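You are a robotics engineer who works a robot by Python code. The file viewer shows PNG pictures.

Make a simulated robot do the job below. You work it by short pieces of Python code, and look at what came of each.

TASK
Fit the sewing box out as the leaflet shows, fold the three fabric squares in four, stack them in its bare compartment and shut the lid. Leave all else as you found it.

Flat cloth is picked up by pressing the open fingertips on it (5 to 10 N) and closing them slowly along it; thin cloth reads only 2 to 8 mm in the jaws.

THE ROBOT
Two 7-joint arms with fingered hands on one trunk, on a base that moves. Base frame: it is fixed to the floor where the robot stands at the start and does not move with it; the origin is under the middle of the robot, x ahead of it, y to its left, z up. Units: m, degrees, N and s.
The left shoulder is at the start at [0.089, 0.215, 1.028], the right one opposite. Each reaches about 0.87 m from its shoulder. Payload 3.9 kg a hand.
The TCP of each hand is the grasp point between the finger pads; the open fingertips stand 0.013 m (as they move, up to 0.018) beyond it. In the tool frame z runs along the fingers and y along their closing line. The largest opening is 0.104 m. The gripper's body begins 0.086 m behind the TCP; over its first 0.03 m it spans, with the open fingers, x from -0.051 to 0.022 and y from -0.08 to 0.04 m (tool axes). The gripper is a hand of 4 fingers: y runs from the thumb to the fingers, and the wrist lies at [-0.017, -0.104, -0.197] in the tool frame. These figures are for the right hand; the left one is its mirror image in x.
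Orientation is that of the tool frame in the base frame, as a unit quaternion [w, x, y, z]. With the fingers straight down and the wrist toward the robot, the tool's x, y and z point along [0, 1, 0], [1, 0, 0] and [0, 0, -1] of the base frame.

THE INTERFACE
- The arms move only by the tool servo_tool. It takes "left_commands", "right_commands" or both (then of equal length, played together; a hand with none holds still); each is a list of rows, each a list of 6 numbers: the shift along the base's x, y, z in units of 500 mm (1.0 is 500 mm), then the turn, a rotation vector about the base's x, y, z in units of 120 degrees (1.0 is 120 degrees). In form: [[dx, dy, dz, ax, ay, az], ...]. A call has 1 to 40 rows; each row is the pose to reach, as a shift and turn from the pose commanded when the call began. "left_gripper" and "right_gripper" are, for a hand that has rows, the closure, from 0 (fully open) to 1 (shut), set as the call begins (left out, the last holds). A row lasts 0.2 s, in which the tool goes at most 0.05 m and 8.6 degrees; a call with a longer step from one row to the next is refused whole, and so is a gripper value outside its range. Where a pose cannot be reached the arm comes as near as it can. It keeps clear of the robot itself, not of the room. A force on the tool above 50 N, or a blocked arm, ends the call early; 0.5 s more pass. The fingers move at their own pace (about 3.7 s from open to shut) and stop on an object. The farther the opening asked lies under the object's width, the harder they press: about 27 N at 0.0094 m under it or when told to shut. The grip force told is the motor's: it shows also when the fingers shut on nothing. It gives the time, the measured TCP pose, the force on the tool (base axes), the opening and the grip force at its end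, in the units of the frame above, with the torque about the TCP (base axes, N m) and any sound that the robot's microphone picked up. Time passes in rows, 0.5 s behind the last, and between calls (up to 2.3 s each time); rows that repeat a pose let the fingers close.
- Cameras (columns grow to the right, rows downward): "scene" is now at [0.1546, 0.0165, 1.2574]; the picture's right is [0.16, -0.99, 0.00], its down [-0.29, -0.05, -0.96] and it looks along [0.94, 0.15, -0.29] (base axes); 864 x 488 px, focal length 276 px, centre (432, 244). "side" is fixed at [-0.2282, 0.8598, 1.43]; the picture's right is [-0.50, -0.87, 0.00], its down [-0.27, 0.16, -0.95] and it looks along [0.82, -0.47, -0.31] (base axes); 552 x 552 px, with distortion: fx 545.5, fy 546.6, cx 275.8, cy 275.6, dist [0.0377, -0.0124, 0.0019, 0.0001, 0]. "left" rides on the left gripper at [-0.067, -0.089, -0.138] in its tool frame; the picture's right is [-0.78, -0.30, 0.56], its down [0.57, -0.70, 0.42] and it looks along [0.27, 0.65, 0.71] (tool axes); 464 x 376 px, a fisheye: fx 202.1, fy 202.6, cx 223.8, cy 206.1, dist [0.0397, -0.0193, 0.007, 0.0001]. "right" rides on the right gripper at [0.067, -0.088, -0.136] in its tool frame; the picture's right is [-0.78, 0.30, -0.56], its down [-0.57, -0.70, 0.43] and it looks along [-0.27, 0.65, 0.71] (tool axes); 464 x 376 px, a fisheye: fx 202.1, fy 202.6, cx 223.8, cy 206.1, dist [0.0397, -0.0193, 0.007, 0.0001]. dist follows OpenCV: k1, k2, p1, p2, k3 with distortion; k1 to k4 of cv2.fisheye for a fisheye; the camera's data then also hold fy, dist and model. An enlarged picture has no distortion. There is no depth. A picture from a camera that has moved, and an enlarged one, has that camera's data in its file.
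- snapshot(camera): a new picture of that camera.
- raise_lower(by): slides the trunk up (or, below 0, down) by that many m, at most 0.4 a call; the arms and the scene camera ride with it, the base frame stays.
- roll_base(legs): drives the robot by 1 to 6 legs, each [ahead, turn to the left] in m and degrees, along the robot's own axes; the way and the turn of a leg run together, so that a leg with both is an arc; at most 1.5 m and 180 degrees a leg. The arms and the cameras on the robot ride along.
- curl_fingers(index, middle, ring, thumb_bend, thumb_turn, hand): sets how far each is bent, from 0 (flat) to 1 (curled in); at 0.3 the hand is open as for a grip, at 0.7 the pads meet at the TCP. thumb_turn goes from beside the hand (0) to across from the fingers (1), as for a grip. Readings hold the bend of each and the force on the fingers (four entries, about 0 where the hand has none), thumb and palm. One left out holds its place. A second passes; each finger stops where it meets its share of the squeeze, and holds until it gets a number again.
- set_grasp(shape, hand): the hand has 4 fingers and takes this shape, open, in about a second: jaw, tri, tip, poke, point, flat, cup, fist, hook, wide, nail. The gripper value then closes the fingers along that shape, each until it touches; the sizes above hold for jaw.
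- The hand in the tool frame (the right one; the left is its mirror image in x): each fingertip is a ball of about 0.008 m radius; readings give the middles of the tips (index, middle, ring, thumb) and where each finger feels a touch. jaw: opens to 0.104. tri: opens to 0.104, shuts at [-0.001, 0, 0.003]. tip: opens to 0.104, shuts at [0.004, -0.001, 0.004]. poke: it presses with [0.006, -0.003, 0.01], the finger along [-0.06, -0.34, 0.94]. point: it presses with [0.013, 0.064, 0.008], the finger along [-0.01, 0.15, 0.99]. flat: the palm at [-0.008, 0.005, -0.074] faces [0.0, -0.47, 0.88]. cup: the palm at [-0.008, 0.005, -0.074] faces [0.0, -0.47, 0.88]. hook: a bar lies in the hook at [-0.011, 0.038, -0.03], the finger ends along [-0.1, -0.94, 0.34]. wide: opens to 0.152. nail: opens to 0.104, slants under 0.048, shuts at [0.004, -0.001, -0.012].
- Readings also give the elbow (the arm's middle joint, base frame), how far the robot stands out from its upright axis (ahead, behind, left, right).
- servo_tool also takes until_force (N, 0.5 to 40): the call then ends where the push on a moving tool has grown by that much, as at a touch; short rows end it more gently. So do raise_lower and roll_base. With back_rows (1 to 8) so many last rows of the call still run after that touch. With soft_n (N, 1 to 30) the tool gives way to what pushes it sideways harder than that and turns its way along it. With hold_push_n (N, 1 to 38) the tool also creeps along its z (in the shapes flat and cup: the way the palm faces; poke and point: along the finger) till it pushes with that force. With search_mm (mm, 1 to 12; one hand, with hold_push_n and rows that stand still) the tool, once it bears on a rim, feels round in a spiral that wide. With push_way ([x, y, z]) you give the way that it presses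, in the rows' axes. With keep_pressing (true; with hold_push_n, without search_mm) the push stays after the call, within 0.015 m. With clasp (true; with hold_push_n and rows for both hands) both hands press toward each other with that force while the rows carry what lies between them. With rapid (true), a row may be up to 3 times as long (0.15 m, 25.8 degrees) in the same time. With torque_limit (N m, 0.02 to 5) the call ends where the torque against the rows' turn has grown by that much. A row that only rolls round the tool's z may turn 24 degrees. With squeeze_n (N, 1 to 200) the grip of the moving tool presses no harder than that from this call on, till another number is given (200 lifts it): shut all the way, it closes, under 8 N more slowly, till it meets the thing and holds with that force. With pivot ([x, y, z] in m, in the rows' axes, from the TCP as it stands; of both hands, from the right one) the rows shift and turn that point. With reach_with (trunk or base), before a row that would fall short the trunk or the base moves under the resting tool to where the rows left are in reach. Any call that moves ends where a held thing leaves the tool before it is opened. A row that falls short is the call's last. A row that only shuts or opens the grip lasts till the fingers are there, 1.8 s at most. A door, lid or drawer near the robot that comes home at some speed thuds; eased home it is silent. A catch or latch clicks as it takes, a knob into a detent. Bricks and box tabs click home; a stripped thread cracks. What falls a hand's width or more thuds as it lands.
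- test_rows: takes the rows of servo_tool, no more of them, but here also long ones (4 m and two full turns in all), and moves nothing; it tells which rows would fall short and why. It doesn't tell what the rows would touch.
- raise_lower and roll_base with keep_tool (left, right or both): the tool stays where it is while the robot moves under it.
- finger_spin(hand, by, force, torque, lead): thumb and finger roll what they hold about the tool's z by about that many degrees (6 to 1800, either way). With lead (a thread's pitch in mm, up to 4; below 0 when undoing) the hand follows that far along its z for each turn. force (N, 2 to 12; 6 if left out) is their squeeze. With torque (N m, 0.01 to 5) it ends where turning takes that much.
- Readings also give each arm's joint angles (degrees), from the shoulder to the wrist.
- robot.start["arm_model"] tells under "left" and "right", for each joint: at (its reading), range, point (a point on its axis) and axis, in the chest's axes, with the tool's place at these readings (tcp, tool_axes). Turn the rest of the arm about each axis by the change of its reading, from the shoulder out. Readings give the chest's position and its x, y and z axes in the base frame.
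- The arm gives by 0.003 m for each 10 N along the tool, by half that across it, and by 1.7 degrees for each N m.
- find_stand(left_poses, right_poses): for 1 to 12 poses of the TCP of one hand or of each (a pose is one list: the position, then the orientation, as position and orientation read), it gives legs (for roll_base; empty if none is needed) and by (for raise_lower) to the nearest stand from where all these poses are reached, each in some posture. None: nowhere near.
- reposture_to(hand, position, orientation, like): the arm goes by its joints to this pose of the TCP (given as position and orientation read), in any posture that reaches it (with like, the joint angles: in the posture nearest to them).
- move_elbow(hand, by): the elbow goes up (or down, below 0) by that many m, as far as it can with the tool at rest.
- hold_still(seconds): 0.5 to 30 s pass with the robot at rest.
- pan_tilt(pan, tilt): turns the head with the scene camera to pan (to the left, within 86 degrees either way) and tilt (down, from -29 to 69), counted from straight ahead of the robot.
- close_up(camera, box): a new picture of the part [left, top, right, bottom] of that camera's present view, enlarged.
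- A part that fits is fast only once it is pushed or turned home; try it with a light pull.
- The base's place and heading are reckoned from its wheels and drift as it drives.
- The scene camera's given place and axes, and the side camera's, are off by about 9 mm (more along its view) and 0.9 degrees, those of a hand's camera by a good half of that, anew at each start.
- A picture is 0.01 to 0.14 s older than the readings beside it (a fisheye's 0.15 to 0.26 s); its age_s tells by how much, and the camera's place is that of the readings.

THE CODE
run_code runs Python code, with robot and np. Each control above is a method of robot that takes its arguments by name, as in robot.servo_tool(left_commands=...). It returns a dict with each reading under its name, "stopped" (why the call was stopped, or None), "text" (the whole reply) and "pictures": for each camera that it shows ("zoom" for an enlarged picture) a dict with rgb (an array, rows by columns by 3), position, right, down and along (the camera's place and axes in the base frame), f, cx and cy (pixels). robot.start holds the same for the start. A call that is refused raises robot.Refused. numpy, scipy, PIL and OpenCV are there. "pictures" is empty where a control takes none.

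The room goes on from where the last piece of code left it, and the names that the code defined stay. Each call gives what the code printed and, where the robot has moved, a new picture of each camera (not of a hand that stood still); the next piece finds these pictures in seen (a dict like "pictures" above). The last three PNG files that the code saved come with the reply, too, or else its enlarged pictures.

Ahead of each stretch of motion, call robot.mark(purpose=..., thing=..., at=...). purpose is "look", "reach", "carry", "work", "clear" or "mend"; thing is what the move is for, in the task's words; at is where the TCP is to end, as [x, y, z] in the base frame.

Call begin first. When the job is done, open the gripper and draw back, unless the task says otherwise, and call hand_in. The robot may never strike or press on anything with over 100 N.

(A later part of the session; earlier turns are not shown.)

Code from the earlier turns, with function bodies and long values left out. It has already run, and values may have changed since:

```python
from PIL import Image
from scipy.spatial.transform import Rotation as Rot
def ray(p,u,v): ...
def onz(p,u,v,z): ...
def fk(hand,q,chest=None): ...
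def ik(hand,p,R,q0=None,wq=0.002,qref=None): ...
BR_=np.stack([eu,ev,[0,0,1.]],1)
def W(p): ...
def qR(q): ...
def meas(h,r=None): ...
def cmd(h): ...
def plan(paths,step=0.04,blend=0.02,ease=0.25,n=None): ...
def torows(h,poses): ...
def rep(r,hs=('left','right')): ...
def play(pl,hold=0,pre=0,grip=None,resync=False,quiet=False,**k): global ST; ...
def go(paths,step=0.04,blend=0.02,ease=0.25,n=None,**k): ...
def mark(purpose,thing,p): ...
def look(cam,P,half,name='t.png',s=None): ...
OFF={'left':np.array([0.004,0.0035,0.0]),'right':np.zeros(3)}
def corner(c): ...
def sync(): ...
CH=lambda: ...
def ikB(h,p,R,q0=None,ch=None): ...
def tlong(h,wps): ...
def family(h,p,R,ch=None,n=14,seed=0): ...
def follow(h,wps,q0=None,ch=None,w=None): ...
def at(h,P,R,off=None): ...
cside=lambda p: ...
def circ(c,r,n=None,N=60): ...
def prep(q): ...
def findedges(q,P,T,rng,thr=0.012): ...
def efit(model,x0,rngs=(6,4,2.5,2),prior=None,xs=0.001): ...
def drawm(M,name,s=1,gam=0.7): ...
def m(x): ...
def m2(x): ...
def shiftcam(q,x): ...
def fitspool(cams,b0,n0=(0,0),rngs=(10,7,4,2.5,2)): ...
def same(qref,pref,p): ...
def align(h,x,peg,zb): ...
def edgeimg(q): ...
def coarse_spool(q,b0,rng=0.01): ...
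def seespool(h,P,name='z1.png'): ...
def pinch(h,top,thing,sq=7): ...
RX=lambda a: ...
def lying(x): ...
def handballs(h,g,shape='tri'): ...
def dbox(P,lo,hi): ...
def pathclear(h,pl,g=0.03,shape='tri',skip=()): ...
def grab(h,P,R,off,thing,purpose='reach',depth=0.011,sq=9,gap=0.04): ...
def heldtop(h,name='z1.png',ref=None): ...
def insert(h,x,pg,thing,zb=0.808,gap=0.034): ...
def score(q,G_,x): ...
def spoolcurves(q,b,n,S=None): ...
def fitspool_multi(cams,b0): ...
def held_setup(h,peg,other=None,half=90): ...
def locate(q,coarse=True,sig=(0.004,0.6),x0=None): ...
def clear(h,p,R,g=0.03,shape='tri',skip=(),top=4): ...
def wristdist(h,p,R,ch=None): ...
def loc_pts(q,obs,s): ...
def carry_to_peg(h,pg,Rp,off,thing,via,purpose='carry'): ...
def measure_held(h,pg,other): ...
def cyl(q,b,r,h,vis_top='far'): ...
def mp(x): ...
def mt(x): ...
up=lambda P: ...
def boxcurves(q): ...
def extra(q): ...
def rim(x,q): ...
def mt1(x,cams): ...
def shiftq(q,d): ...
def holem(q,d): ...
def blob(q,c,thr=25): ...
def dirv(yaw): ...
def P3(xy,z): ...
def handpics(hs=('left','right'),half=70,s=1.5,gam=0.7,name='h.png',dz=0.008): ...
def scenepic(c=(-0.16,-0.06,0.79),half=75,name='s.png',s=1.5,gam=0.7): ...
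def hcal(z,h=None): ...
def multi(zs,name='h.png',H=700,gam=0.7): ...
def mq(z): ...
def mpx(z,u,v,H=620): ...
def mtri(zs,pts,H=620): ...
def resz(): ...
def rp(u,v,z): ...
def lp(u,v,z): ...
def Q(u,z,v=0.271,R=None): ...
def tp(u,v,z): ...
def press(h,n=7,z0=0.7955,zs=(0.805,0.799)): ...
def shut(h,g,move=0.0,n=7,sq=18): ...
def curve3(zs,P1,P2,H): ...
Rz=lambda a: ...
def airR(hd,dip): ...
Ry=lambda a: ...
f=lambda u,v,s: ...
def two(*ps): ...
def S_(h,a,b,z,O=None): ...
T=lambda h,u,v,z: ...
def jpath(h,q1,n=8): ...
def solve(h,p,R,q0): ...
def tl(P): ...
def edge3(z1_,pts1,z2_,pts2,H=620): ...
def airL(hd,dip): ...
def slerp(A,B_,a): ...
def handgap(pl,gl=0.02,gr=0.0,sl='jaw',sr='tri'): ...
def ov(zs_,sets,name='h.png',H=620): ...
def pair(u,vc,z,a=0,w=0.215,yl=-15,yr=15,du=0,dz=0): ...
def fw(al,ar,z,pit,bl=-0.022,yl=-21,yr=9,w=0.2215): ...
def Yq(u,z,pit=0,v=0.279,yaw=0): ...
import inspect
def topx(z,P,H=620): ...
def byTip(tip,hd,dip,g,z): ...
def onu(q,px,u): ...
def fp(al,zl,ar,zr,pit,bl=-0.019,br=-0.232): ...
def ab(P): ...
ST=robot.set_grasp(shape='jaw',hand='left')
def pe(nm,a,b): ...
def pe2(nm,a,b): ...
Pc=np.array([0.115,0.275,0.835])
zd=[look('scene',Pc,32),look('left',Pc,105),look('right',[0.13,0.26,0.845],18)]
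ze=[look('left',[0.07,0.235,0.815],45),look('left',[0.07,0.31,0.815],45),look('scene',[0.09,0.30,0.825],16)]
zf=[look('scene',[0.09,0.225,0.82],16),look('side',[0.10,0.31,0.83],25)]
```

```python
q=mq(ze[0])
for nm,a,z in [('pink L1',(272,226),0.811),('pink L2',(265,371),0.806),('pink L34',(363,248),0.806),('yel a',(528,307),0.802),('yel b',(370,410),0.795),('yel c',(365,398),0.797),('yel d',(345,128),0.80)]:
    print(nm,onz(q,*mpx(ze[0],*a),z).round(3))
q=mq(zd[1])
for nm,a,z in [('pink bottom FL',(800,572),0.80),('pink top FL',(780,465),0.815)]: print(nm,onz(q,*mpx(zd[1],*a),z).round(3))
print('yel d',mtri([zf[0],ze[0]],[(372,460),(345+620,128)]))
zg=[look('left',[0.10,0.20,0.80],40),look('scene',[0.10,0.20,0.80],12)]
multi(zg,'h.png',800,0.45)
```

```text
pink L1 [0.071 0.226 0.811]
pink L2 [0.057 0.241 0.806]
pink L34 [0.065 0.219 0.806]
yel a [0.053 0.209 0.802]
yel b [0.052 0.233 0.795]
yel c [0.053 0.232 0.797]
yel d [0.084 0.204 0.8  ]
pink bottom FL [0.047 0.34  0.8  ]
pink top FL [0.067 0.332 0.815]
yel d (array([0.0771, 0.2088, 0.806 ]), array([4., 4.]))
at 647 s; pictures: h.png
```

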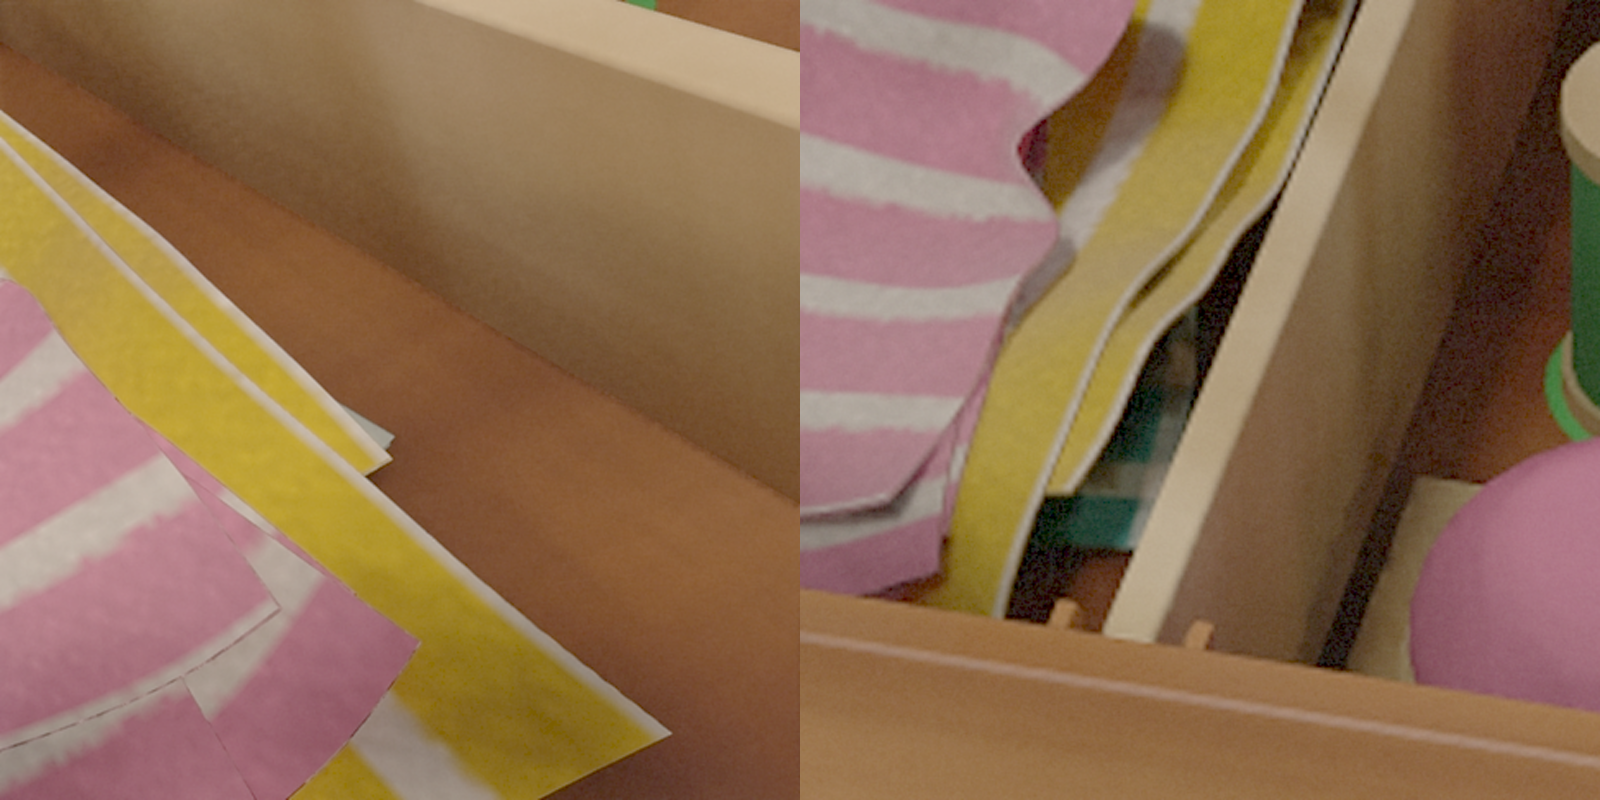

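```python
import linecache,re
fn=inspect.getsourcefile(shut) or shut.__code__.co_filename; print(fn)
ks=[k for k in linecache.cache if k[:3]==fn[:3]]; print(len(ks),ks[:3],ks[-3:])
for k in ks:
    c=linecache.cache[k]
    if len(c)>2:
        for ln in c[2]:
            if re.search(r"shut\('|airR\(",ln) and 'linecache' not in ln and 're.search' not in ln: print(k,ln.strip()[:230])
```

```text
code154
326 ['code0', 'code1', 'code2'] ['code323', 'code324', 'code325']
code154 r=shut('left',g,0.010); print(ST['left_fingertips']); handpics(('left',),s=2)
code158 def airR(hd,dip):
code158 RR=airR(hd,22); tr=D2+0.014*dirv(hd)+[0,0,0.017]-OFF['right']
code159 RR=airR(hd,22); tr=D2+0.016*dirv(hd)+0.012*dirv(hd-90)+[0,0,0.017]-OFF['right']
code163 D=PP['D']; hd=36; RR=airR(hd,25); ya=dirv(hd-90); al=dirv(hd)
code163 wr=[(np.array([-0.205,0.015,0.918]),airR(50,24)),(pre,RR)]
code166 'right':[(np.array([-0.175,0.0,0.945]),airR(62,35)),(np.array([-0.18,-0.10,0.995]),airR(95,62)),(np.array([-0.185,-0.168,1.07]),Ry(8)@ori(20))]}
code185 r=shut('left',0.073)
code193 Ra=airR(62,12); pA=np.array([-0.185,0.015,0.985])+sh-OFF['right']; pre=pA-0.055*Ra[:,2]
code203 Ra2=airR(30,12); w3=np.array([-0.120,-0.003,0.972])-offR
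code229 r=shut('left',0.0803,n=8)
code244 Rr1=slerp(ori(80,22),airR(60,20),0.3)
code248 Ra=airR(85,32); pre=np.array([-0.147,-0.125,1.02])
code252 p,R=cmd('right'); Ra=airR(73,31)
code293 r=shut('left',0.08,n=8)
at 647 s; pictures: none, as the robot has not moved
```

```python
wp=[Yq(0.115,0.92,18,0.295,-6),Yq(0.06,1.01,12,0.285,-12),Yq(-0.03,1.075,8,0.265,-25),Yq(-0.10,1.095,8,0.17,-50),Yq(-0.125,1.10,10,0.03,-80)]
pl=plan({'left':wp},step=0.03); print(len(pl['left']))
r=robot.test_rows(left_commands=torows('left',pl['left'])); print(r['text'][:700])
follow('left',wp)
```

```text
26
every row is in reach
left fingertips at the last pose, as now bent (base frame): [[0.754, 0.168, 1.097], [0.772, 0.167, 1.096], [0.79, 0.166, 1.1], [0.764, 0.18, 1.094]]
    [0.14 0.3  0.86] [  43.   24.    9.   46. -142.   37.  154.] 0.0 elbow [-0.37  0.31  0.99]
    [0.11 0.29 0.92] [  43.   28.    8.   59. -145.   52.  161.] 0.0 elbow [-0.38  0.33  0.99]
    [0.05 0.28 1.01] [  44.   34.    8.   74. -139.   75.  164.] 0.0 elbow [-0.38  0.35  1.01]
    [-0.04  0.26  1.08] [  42.   39.   11.   87. -127.   93.  161.] 0.0 elbow [-0.39  0.37  1.02]
    [-0.09  0.18  1.09] [  43.   35.    8.   93. -117.  100.  155.] 0.0 elbow [-0.38  0.36  1.01]
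    [-0.11  0.09  1.1 ] [  49.   27.    2.   90. -111.  102.  147.] 0.0 elbow [-0.36  0.31  1.02]
    [-0.12  0.04  1.1 ] [  53.   22.   -2.   86. -108.  102.  142.] 0.0 elbow [-0.34  0.28  1.02]
    [-0.12  0.03  1.1 ] [  53.   22.   -3.   85. -108.  102.  141.] 0.0 elbow [-0.34  0.28  1.03]
at 647 s; pictures: scene, side
```

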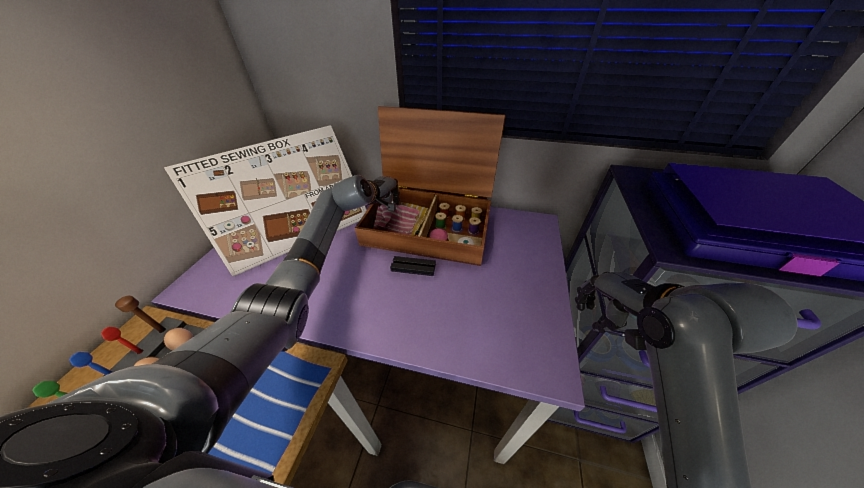

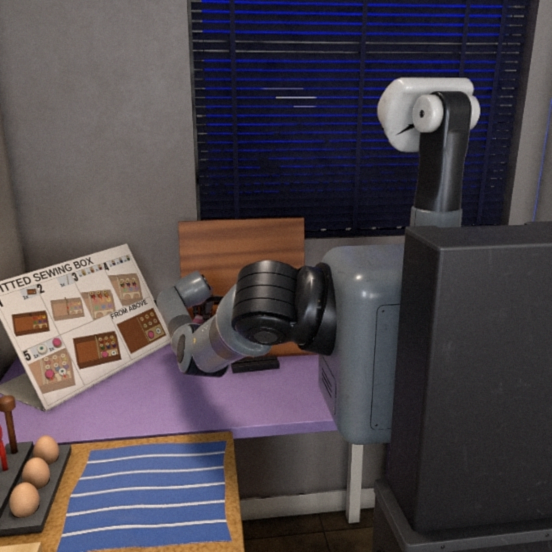

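```python
mark('mend','pink fabric square',wp[-1][0])
r=play(pl,hold=2,grip={'left':1},squeeze_n=18)
```

```text
t 653.0 stopped None chest [-0.6693 -0.011   1.1534]
  left p [-0.1253  0.0299  1.0993] yaw -79.9 z [ 0.031 -0.173 -0.984] off [-0.3 -0.1 -0.7] F [-0.2 -0.2 -0.4] gap 0.0 grip 18.1 ff [0.1, 0.0, 0.0, 0.1, 0.0, 0.0] 
    q [53.4, 24.2, -5.3, 85.5, -105.1, 100.0, 141.9] elbow [-0.34  0.29  1.03]
  >> left_mean force: [-0.27, -0.23, -0.33]
  >> right_mean force: [-0.17, 0.2, 0.29]
  >> left joints allow a turn about the tool's z of: [320.0, -30.0]
at 653 s; pictures: scene, left, side
```

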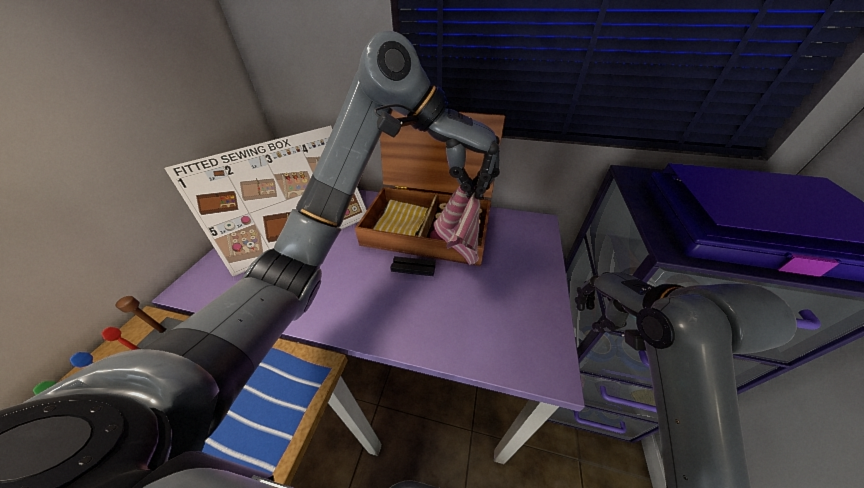

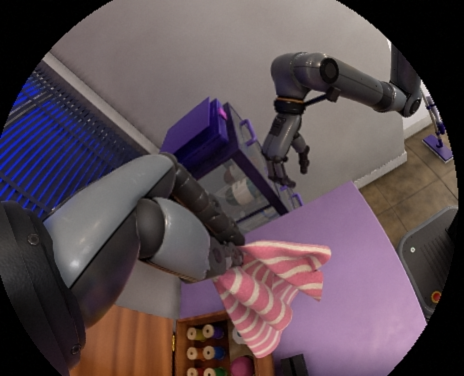

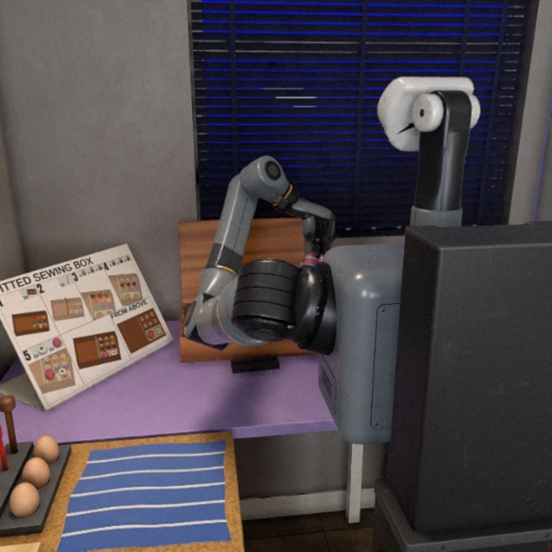

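```python
c=meas('left')[0]+[0,0,-0.11]
zs=[look('scene',c,70),look('left',c,90),look('right',c,105)]
multi(zs,'h.png',620,0.6)
multi([look('scene',[0.115,0.27,0.82],40)],'h2.png',500,0.6)
```

```text
at 654 s; pictures: h.png, h2.png
```

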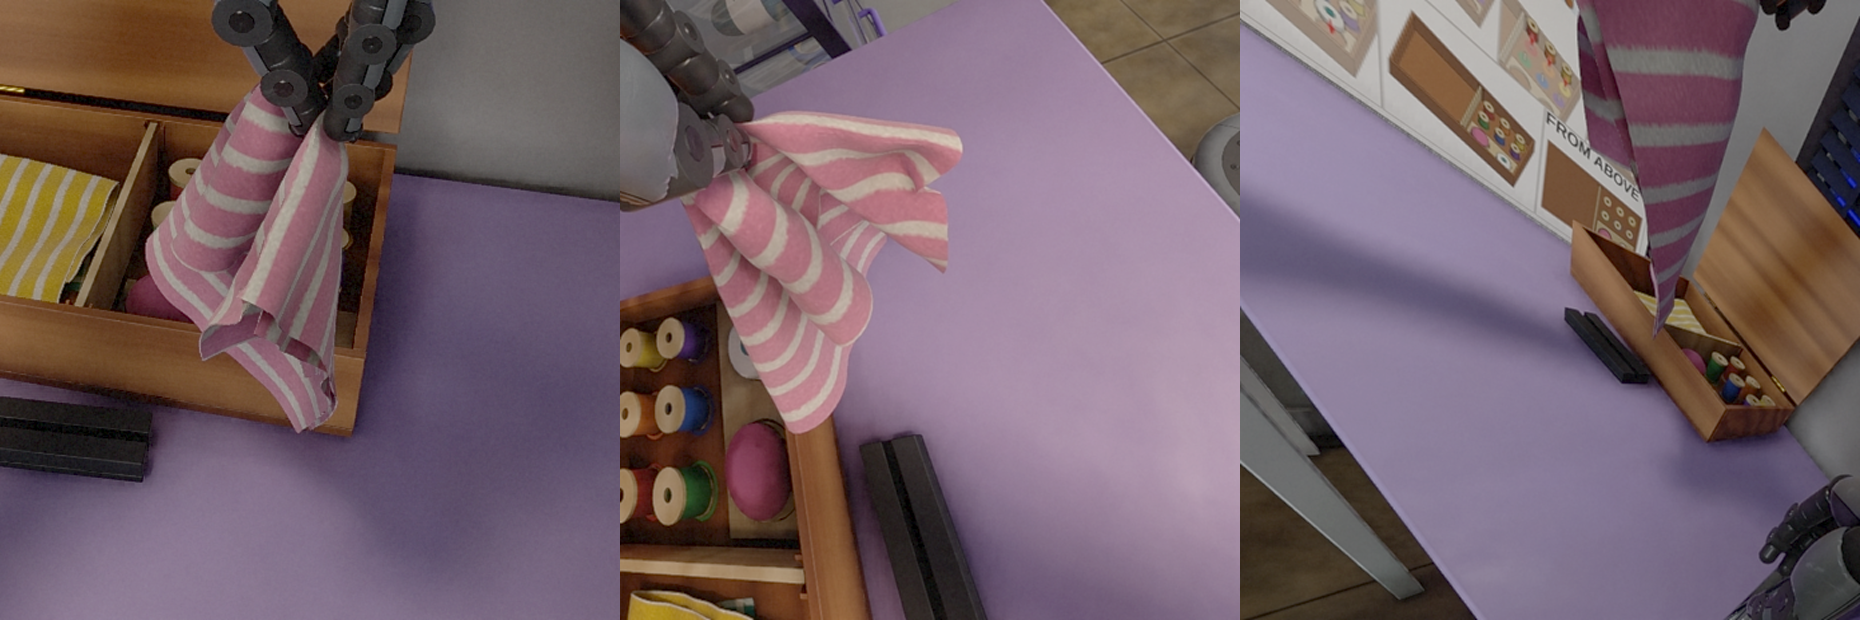

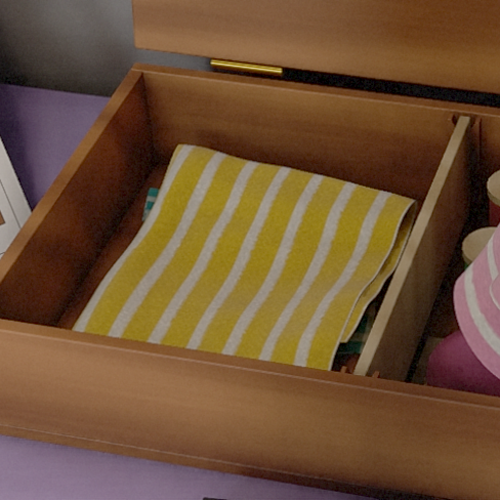

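```python
A_,e=mtri(zs,[(203,360),(945,272),None]); print('A',A_,e)
K_,e=mtri(zs,[(243,315),(925,188),None]); print('K',K_,e)
print('D',mtri(zs,[(302,432),None,(1655,338)]))
c=(A_+K_)/2
z3=[look('scene',c+[0,-0.01,-0.01],28),look('left',c,32),look('right',c,60)]
multi(z3,'h.png',620,0.55)
```

```text
A [-0.1651  0.0697  0.9878] [1.5 1.5]
K [-0.178   0.0511  1.0303] [2.6 2.6]
D (array([-0.1232,  0.026 ,  0.9107]), array([3., 3.]))
at 654 s; pictures: h.png
```

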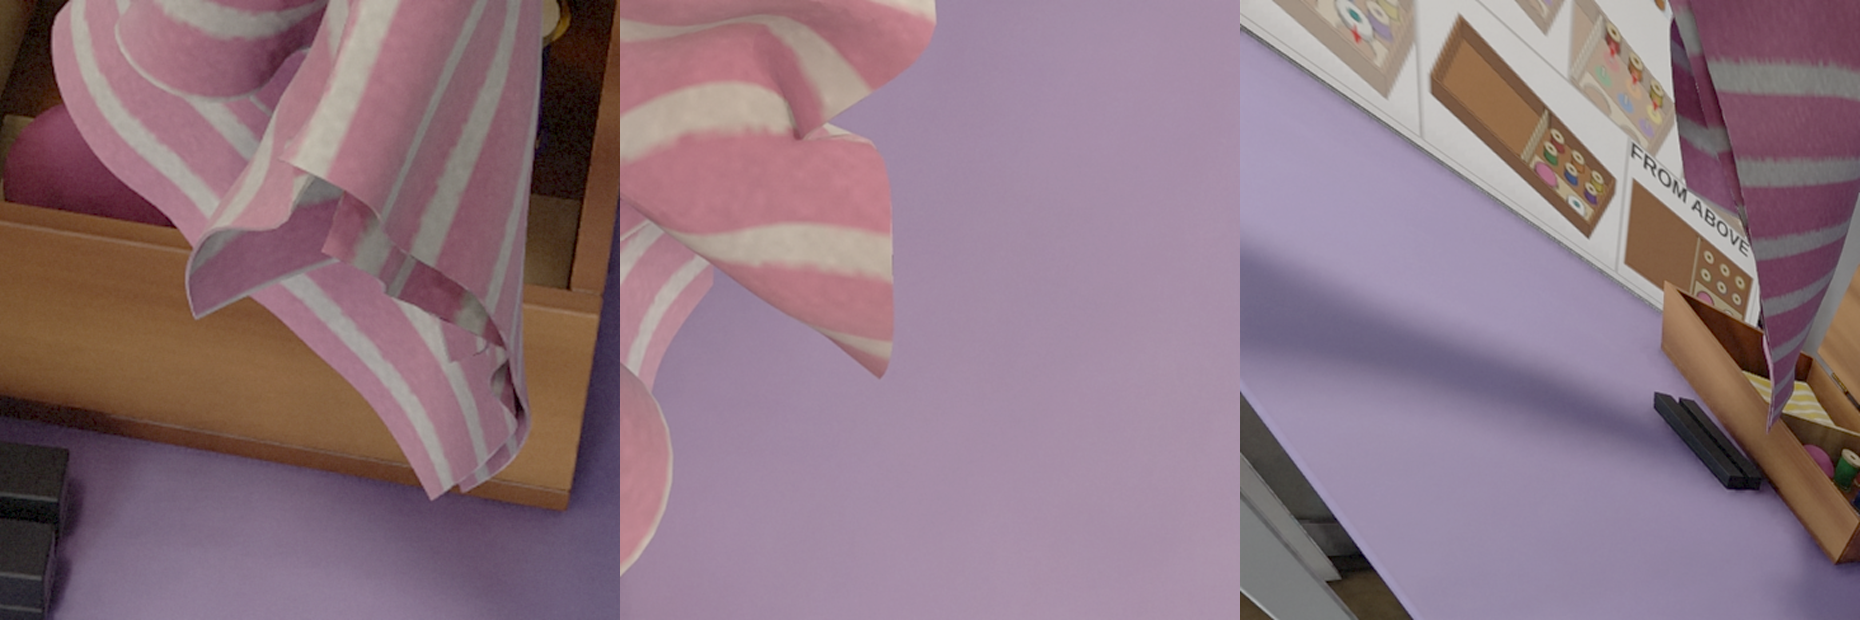

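```python
def zoompx(z,cx,cy,half,cam,H=620):
    q=mq(z); o,d=ray(q,*mpx(z,cx,cy,H)); return look(cam,o+d*0.5,half)
zz=[zoompx(z3[0],320,210,11,'scene'),zoompx(z3[0],480,390,11,'scene'),look('right',[-0.165,0.05,1.0],35)]
multi(zz,'h.png',620,0.45)
r_=robot.snapshot(camera='right')['pictures']['right']; Image.fromarray(r_['rgb']).resize((928,752)).save('h2.png')
```

```text
at 654 s; pictures: h.png, h2.png
```

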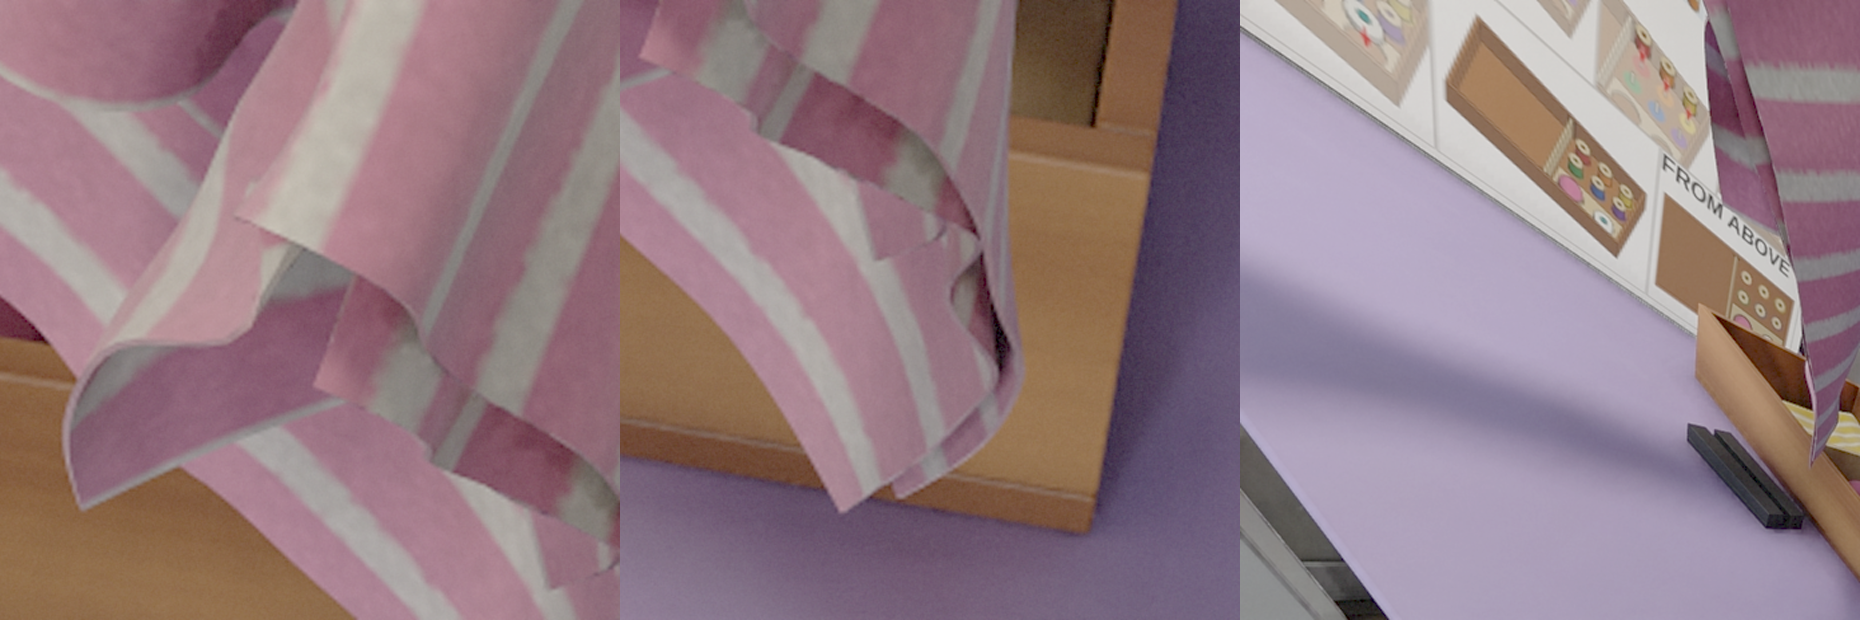

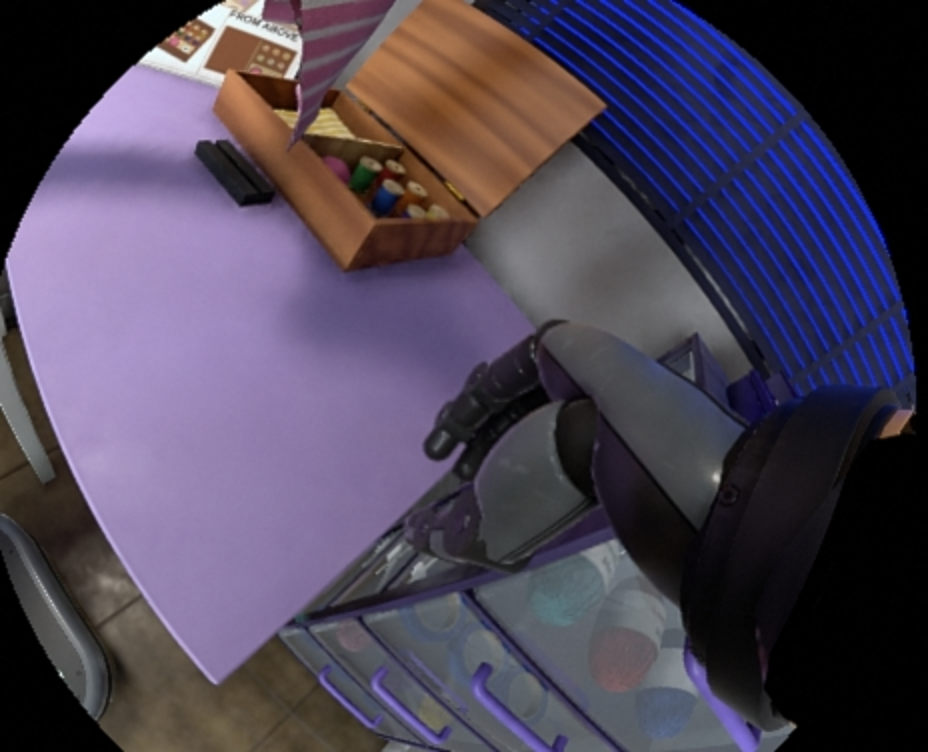

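```python
print('A',mtri(z3,[(195,317),(882,378),None]))
print('open edge'); 
for P,e in edge3(z3[1],[(882,378),(890,345),(893,290),(891,230),(886,175),(870,145),(835,128)],z3[0],[(195,317),(189,295),(187,272),(195,248),(215,229),(250,228),(280,228),(290,200),(300,172)]): print(P.round(4),round(e*1000,1))
print('end edge')
for P,e in edge3(z3[1],[(882,378),(830,340),(780,305),(720,265),(670,230),(622,197)],z3[0],[(195,317),(260,287),(330,258),(380,237)]): print(P.round(4),round(e*1000,1))
print(meas('left')[0],mq(z3[1])['position'])
```

```text
A (array([-0.1644,  0.0699,  0.9872]), array([1.5, 1.5]))
open edge
[-0.1663  0.0719  1.0017] 0.0
[-0.1702  0.0701  1.0089] 0.0
[-0.1746  0.0661  1.0173] 0.0
[-0.178   0.0603  1.0217] 0.1
[-0.1807  0.055   1.026 ] 0.0
[-0.1813  0.0536  1.0333] 0.0
[-0.179   0.0522  1.0367] 0.7
end edge
[-0.1638  0.0687  0.9879] 0.1
[-0.1588  0.0626  0.989 ] 0.0
[-0.1536  0.0564  0.9896] 0.0
[-0.1466  0.0485  0.9899] 0.1
[-0.1409  0.042   0.9905] 0.7
[-0.1374  0.0389  0.9912] 5.1
[-0.1253  0.0299  1.0993] [-0.2053  0.1231  1.2168]
at 654 s; pictures: none, as the robot has not moved
```

```python
pL,RL=cmd('left'); A_=np.array([-0.1644,0.0699,0.9872]); dA=A_-(pL+OFF['left'])
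rot=80; pL2=np.array([-0.065,0.02,1.09]); A2=pL2+OFF['left']+Rz(rot)@dA; hdA=-50+rot; print(A2,hdA)
Ra=airR(hdA,12); tg=A2+0.015*dirv(hdA)+[0,0,0.016]-OFF['right']; pre=tg-0.065*Ra[:,2]
print(wristdist('right',pre,Ra),wristdist('right',tg,Ra),wristdist('left',pL2,Rz(rot)@RL))
pa={'left':[((pL+pL2)/2,Rz(rot*0.55)@RL),(pL2,Rz(rot)@RL)],'right':[(np.array([-0.17,-0.14,0.95]),slerp(cmd('right')[1],Ra,0.55)),(pre,Ra)]}
pl=plan(pa,step=0.03); hg=handgap(pl,0,0.024,'jaw','tri'); print(len(pl['left']),min(hg),hg[-1])
r=robot.test_rows(**{h+'_commands':torows(h,P) for h,P in pl.items()}); print(r['text'][:900])
follow('right',pa['right']); follow('left',pa['left'])
```

```text
[-0.1047 -0.0115  0.9772] 30
0.2989408201658864 0.3613478355834516 0.414167189659236
26 (0.097, 0.129) (0.097, 0.129)
left hand would fall short: row 18, 19, 20, 21, 22, 23, 24, 25, 26 (row 18: joint 5, 7 at its end (1 is at the shoulder); short by 0.005 m and 6.0 degrees; another posture of the arm reaches the last pose; with reach_with the robot looks for a place from which the rows are in reach)
left fingertips at the last pose, as now bent (base frame): [[0.814, 0.132, 1.086], [0.82, 0.149, 1.085], [0.824, 0.167, 1.09], [0.806, 0.144, 1.085]]
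right fingertips at the last pose, as now bent (base frame): [[0.725, 0.102, 1.015], [0.721, 0.103, 0.996], [0.657, 0.121, 0.989], [0.716, 0.145, 1.007]]
    [-0.19 -0.21  0.9 ] [ -2.  14.  -5. 138.  21. -90.  -1.] 0.0 elbow [-0.58 -0.3   0.87]
    [-0.19 -0.2   0.91] [ -4.   9.  -5. 140.  18. -85.   5.] 0.0 elbow [-0.59 -0.27  0.87]
    [-0.18 -0.17  0.93] [-10.  -2.  -9. 142.  10. -76.  15.] 0.0 elbow [-0.62 -0.22  0.86]
    [-0.17 -0.15  0.95] [-18. -21. -15. 142.  -2. -64.  18.] 0.0 elbow [-0.64 -0.12  0.89]
    [-0.16 -0.11  0.97] [-27. -21. -30. 138. -20. -46.  46.] 0.0 elbow [-0.68 -0.11  0.9 ]
    [-0.15 -0.06  0.99] [-29. -21. -40. 127. -54. -35.  92.] 0.0 elbow [-0.69 -0.11  0.91]
    [-0.15 -0.03  1.01] [-26. -21. -42. 120. -74. -37. 121.] 0.0 elbow [-0.68 -0.11  0.9 ]
    [-0.15 -0.03  1.01] [-26. -21. -43. 119. -75. -38. 124.] 0.0 elbow [-0.68 -0.11  0.9 ]
    [-0.12  0.03  1.1 ] [  53.   24.   -5.   86. -106.  100.  143.] 0.0 elbow [-0.34  0.29  1.03]
    [-0.11  0.03  1.1 ] [  51.   25.   -6.   92. -114.   95.  156.] 0.0 elbow [-0.35  0.3   1.02]
    [-0.1   0.03  1.1 ] [  49.   16.   -0.  101. -136.   99.  170.] 0.0 elbow [-0.35  0.26  1.  ]
    [-0.08  0.02  1.09] [  47.    1.    7.  106. -162.  104.  170.] 0.007 elbow [-0.37  0.19  0.97]
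    [-0.07  0.02  1.09] [  44.    1.   10.  106. -162.   99.  170.] 0.026 elbow [-0.37  0.2   0.97]
    [-0.06  0.02  1.09] [  44.    1.   10.  106. -162.   98.  170.] 0.031 elbow [-0.38  0.19  0.96]
at 654 s; pictures: scene, side
```

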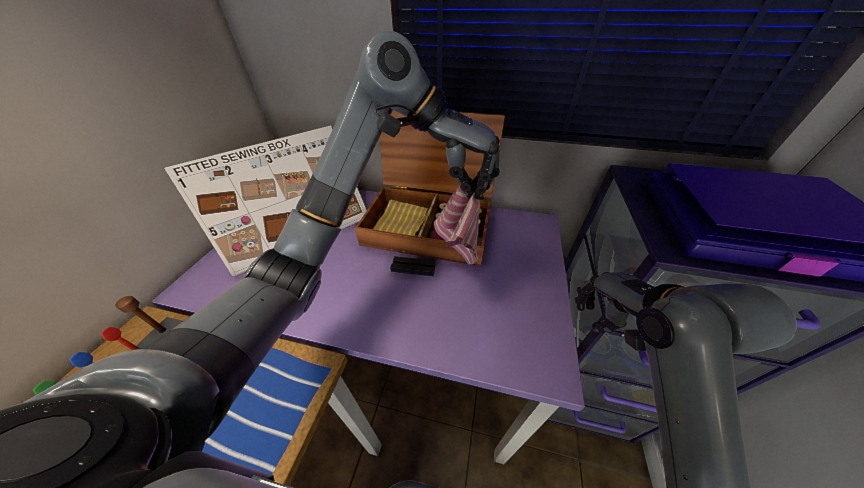

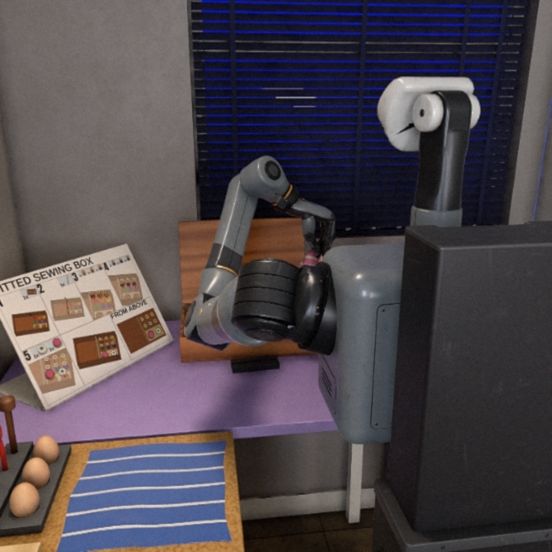

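```python
print(robot.start['arm_model']['left']['range'])
rot=95; pL2=np.array([-0.075,0.03,1.09]); RL2=Rz(rot)@RL
for q0 in ([80,65,-75,115,60,-70,60],[55,45,-30,110,40,-90,40]):
    q1,e,ea=solve('left',pL2,RL2,q0); print(q1.round(0),e,ea); jpath('left',q1,10)
```

```text
[[-66.0, 170.0], [-23.0, 147.0], [-147.0, 147.0], [2.0, 144.0], [-164.0, 164.0], [-115.0, 115.0], [-172.0, 172.0]]
[ 91.  51. -73. 116.  54. -94.  96.] 6.327123365445911e-07 0.00038060028179775314
[-0.125  0.03   1.099] z [ 0.03 -0.17 -0.98] elbow [-0.34  0.29  1.03] {'front': (267, 16), 'rwall': (267, 16)}
[-0.141 -0.042  1.178] z [ 0.17 -0.47 -0.87] elbow [-0.33  0.29  1.05] {'drawers': (321, 13), 'front': (338, 0)}
[-0.173 -0.094  1.259] z [ 0.19 -0.72 -0.67] elbow [-0.32  0.3   1.07] {'drawers': (350, 0), 'wall': (416, 11)}
[-0.199 -0.124  1.334] z [ 0.15 -0.88 -0.45] elbow [-0.32  0.3   1.09] {'drawers': (390, 0), 'wall': (434, 11)}
[-0.202 -0.139  1.392] z [ 0.14 -0.96 -0.26] elbow [-0.32  0.31  1.11] {'drawers': (431, 0), 'wall': (446, 11)}
[-0.177 -0.146  1.421] z [ 0.2  -0.97 -0.15] elbow [-0.31  0.31  1.13] {'wall': (431, 19), 'drawers': (447, 1)}
[-0.13  -0.149  1.41 ] z [ 0.33 -0.93 -0.17] elbow [-0.31  0.32  1.15] {'wall': (382, 19), 'drawers': (433, 1)}
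[-0.078 -0.141  1.357] z [ 0.46 -0.83 -0.33] elbow [-0.32  0.32  1.17] {'wall': (332, 19), 'drawers': (390, 0)}
[-0.042 -0.112  1.27 ] z [ 0.5  -0.63 -0.59] elbow [-0.32  0.33  1.19] {'wall': (299, 17), 'drawers': (333, 0)}
[-0.039 -0.054  1.172] z [ 0.41 -0.33 -0.85] elbow [-0.32  0.33  1.21] {'wall': (292, 18), 'lid': (300, 17)}
[-0.075  0.03   1.09 ] z [ 0.17  0.04 -0.98] elbow [-0.33  0.34  1.23] {'front': (240, 13), 'rwall': (240, 13)}
[  64.   28.  -44.  110.   24. -113.   73.] 7.114093637621707e-07 0.0003891390913600762
[-0.125  0.03   1.099] z [ 0.03 -0.17 -0.98] elbow [-0.34  0.29  1.03] {'front': (267, 16), 'rwall': (267, 16)}
[-0.121 -0.037  1.172] z [ 0.22 -0.5  -0.84] elbow [-0.34  0.29  1.03] {'drawers': (320, 13), 'front': (324, 0)}
[-0.128 -0.078  1.257] z [ 0.31 -0.76 -0.57] elbow [-0.33  0.29  1.04] {'drawers': (353, 0), 'wall': (393, 20)}
[-0.13  -0.09   1.339] z [ 0.37 -0.89 -0.27] elbow [-0.33  0.29  1.04] {'wall': (397, 20), 'drawers': (402, 0)}
[-0.115 -0.077  1.4  ] z [ 0.46 -0.89 -0.03] elbow [-0.33  0.29  1.05] {'wall': (384, 19), 'front': (434, 11)}
[-0.081 -0.055  1.426] z [ 0.58 -0.81  0.08] elbow [-0.33  0.28  1.05] {'wall': (350, 19), 'front': (437, 11)}
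[-0.037 -0.034  1.409] z [ 0.72 -0.7   0.01] elbow [-0.33  0.28  1.06] {'wall': (308, 19), 'lid': (433, 0)}
[ 0.    -0.022  1.351] z [ 0.79 -0.58 -0.21] elbow [-0.32  0.28  1.06] {'wall': (271, 16), 'lid': (371, 0)}
[ 0.011 -0.013  1.263] z [ 0.73 -0.43 -0.53] elbow [-0.32  0.28  1.06] {'wall': (255, 17), 'lid': (303, 16)}
[-0.015  0.001  1.168] z [ 0.51 -0.23 -0.83] elbow [-0.32  0.28  1.07] {'wall': (275, 17), 'lid': (279, 17)}
[-0.075  0.03   1.09 ] z [ 0.17  0.04 -0.98] elbow [-0.32  0.28  1.07] {'front': (240, 13), 'rwall': (240, 13)}
at 654 s; pictures: none, as the robot has not moved
```

```python
def cand(rot,pL2,dh,dip=12,back=0.06):
    pL2=np.array(pL2); A2=pL2+OFF['left']+Rz(rot)@dA; hd=-50+rot; Ra=airR(hd+dh,dip); tg=A2+0.015*dirv(hd)+[0,0,0.016]-OFF['right']; pre=tg-back*Ra[:,2]
    pa={'left':[((pL+pL2)/2,Rz(rot*0.5)@RL),(pL2,Rz(rot)@RL)],'right':[((cmd('right')[0]+pre)/2+[0.01,-0.02,0],slerp(cmd('right')[1],Ra,0.55)),(pre,Ra)]}
    pl=plan(pa,step=0.035); t={'left':pl['left']+[pl['left'][-1]],'right':pl['right']+[(tg,Ra)]}
    r=robot.test_rows(**{h+'_commands':torows(h,P) for h,P in t.items()})
    print(rot,pL2,dh,'wd %.2f'%wristdist('right',pre,Ra),min(handgap(t,0,0.024,'jaw','tri')),[l[:170] for l in r['text'].split('\n') if 'fingertips' not in l]); return pa,A2,Ra,tg
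for a in [(55,(-0.07,0.05,1.09),10),(65,(-0.07,0.10,1.09),10),(70,(-0.07,0.14,1.09),10),(65,(-0.05,0.08,1.07),10),(75,(-0.06,0.17,1.07),5)]: cand(*a)
```

```text
55 [-0.07  0.05  1.09] 10 wd 0.38 (0.072, 0.104) ['every row is in reach']
65 [-0.07  0.1   1.09] 10 wd 0.37 (0.072, 0.103) ['left hand would fall short: row 23, 24 (row 23: joint 5, 7 at its end (1 is at the shoulder); short by 0.001 m and 3.0 degrees; another posture of the arm reaches the las']
70 [-0.07  0.14  1.09] 10 wd 0.38 (0.072, 0.103) ['left hand would fall short: row 21, 22, 23 (row 21: joint 5, 7 at its end (1 is at the shoulder); short by 0.003 m and 4.0 degrees; another posture of the arm reaches the']
65 [-0.05  0.08  1.07] 10 wd 0.38 (0.072, 0.103) ['left hand would fall short: row 21, 22, 23, 24 (row 21: joint 5, 7 at its end (1 is at the shoulder); short by 0.002 m and 3.0 degrees; another posture of the arm reaches']
75 [-0.06  0.17  1.07] 5 wd 0.42 (0.072, 0.103) ['left hand would fall short: row 20, 21, 22, 23 (row 20: joint 5, 7 at its end (1 is at the shoulder); short by 0.005 m and 4.0 degrees; another posture of the arm reaches']
at 654 s; pictures: scene, side
```

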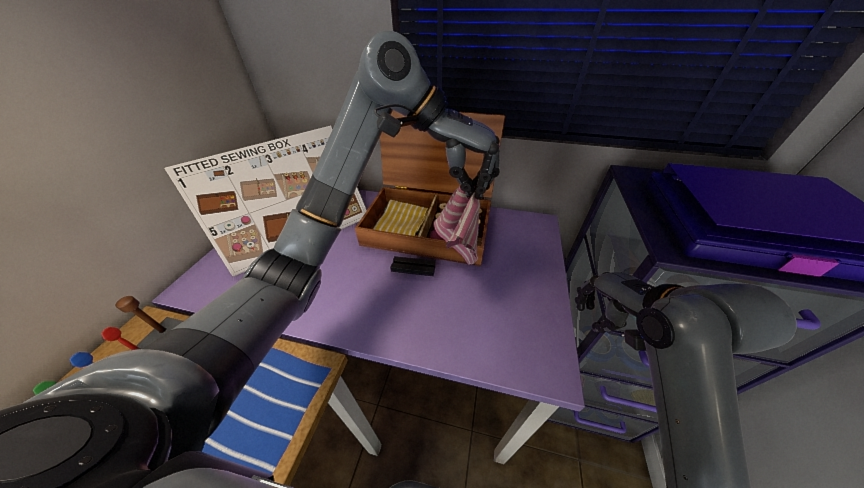

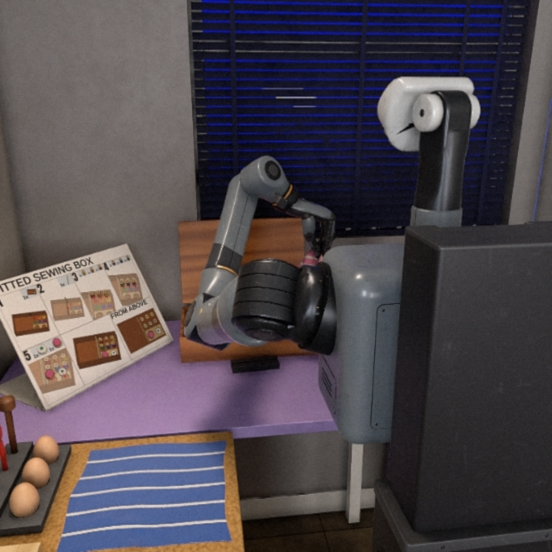

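```python
def armgap(pa,Ra,tg):
    ch=CH(); Rc=BR_.T@np.array(ST['chest axes']).T; q=np.array(ST['left_joint angles'])
    for p,R in plan({'left':pa['left']},step=0.04)['left']: q,e,ea=ik('left',Rc.T@(p-ch),Rc.T@R,q,wq=0.003)
    J=fk('left',q)[2]; J=np.array(J)@Rc.T+ch; seg=np.vstack([np.linspace(J[1],J[3],10),np.linspace(J[3],J[5],10)])
    C,rad=handballs('right',0.024,'tri'); out=[]
    for p in (pa['right'][-1][0],tg):
        P=p+C@Ra.T; out.append(round(float((np.linalg.norm(P[:,None]-seg[None],axis=2)-rad[:,None]-0.06).min()),3))
    print('    q',q.round(0),'elbow',J[3].round(2),'gap',out)
for a in [(55,(-0.07,0.05,1.09),10),(48,(-0.07,-0.02,1.09),15),(50,(-0.06,-0.03,1.08),18),(45,(-0.06,-0.04,1.08),20)]:
    pa,A2,Ra,tg=cand(*a); armgap(pa,Ra,tg)
```

```text
55 [-0.07  0.05  1.09] 10 wd 0.38 (0.072, 0.104) ['every row is in reach']
    q [  47.    3.    8.  105. -162.  104.  170.] elbow [-0.36  0.2   0.98] gap [-0.002, -0.023]
48 [-0.07 -0.02  1.09] 15 wd 0.33 (0.071, 0.104) ['every row is in reach']
    q [  50.   -1.    4.   99. -162.  101.  170.] elbow [-0.36  0.18  0.99] gap [0.016, -0.003]
50 [-0.06 -0.03  1.08] 18 wd 0.32 (0.071, 0.104) ['every row is in reach']
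    q [  50.   -1.    3.   96. -162.   98.  170.] elbow [-0.36  0.17  0.99] gap [0.041, 0.017]
45 [-0.06 -0.04  1.08] 20 wd 0.32 (0.071, 0.104) ['every row is in reach']
    q [  52.   -1.    1.   94. -160.   97.  170.] elbow [-0.35  0.17  0.99] gap [0.033, 0.013]
at 654 s; pictures: scene, side
```

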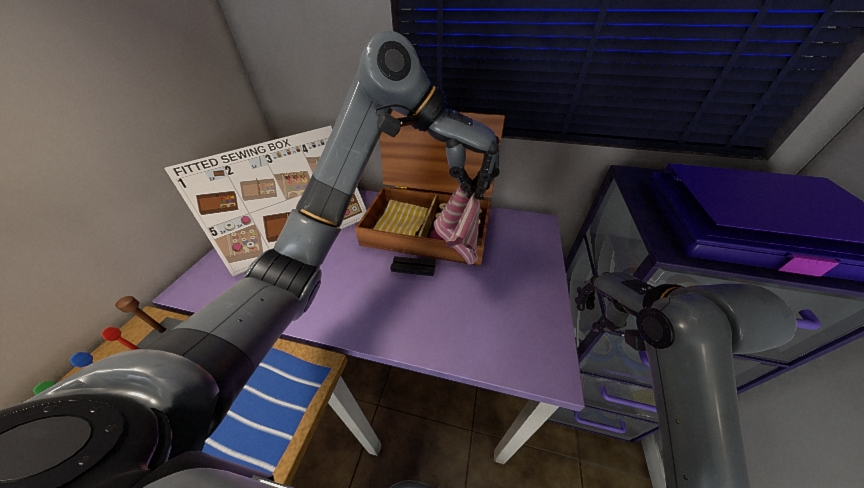

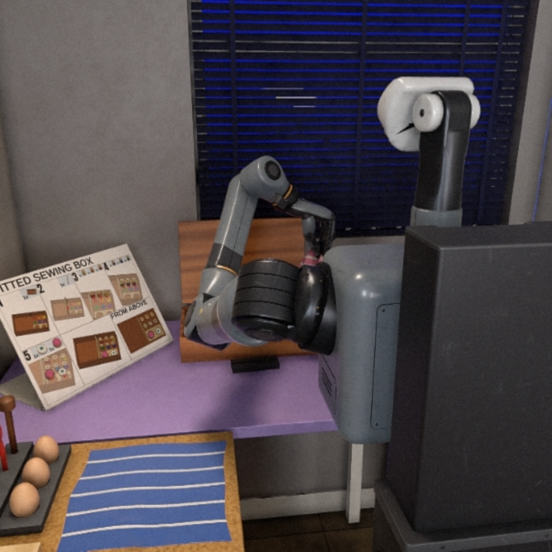

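```python
rot=95; pL2=np.array([-0.07,0.06,1.09]); RL2=Rz(rot)@RL
q1,e,ea=solve('left',pL2,RL2,[90,60,-80,118,60,-85,90]); print(q1.round(0),e)
qw=Rot.from_matrix(BR_@RL2).as_quat(); qw=[float(qw[3]),float(qw[0]),float(qw[1]),float(qw[2])]
print(np.abs(qR(qw)-BR_@RL2).max())
mark('mend','pink fabric square',pL2)
try:
    ST=robot.reposture_to(hand='left',position=[float(x) for x in W(pL2)],orientation=qw,like=[float(x) for x in q1]); sync(); rep(ST)
except robot.Refused as ex: print('refused',ex)
```

```text
[ 94.  58. -78. 118.  56. -88.  96.] 1.0477594593183461e-07
4.440892098500626e-16
refused it found no way there; nothing moved
at 654 s; pictures: scene, side
```

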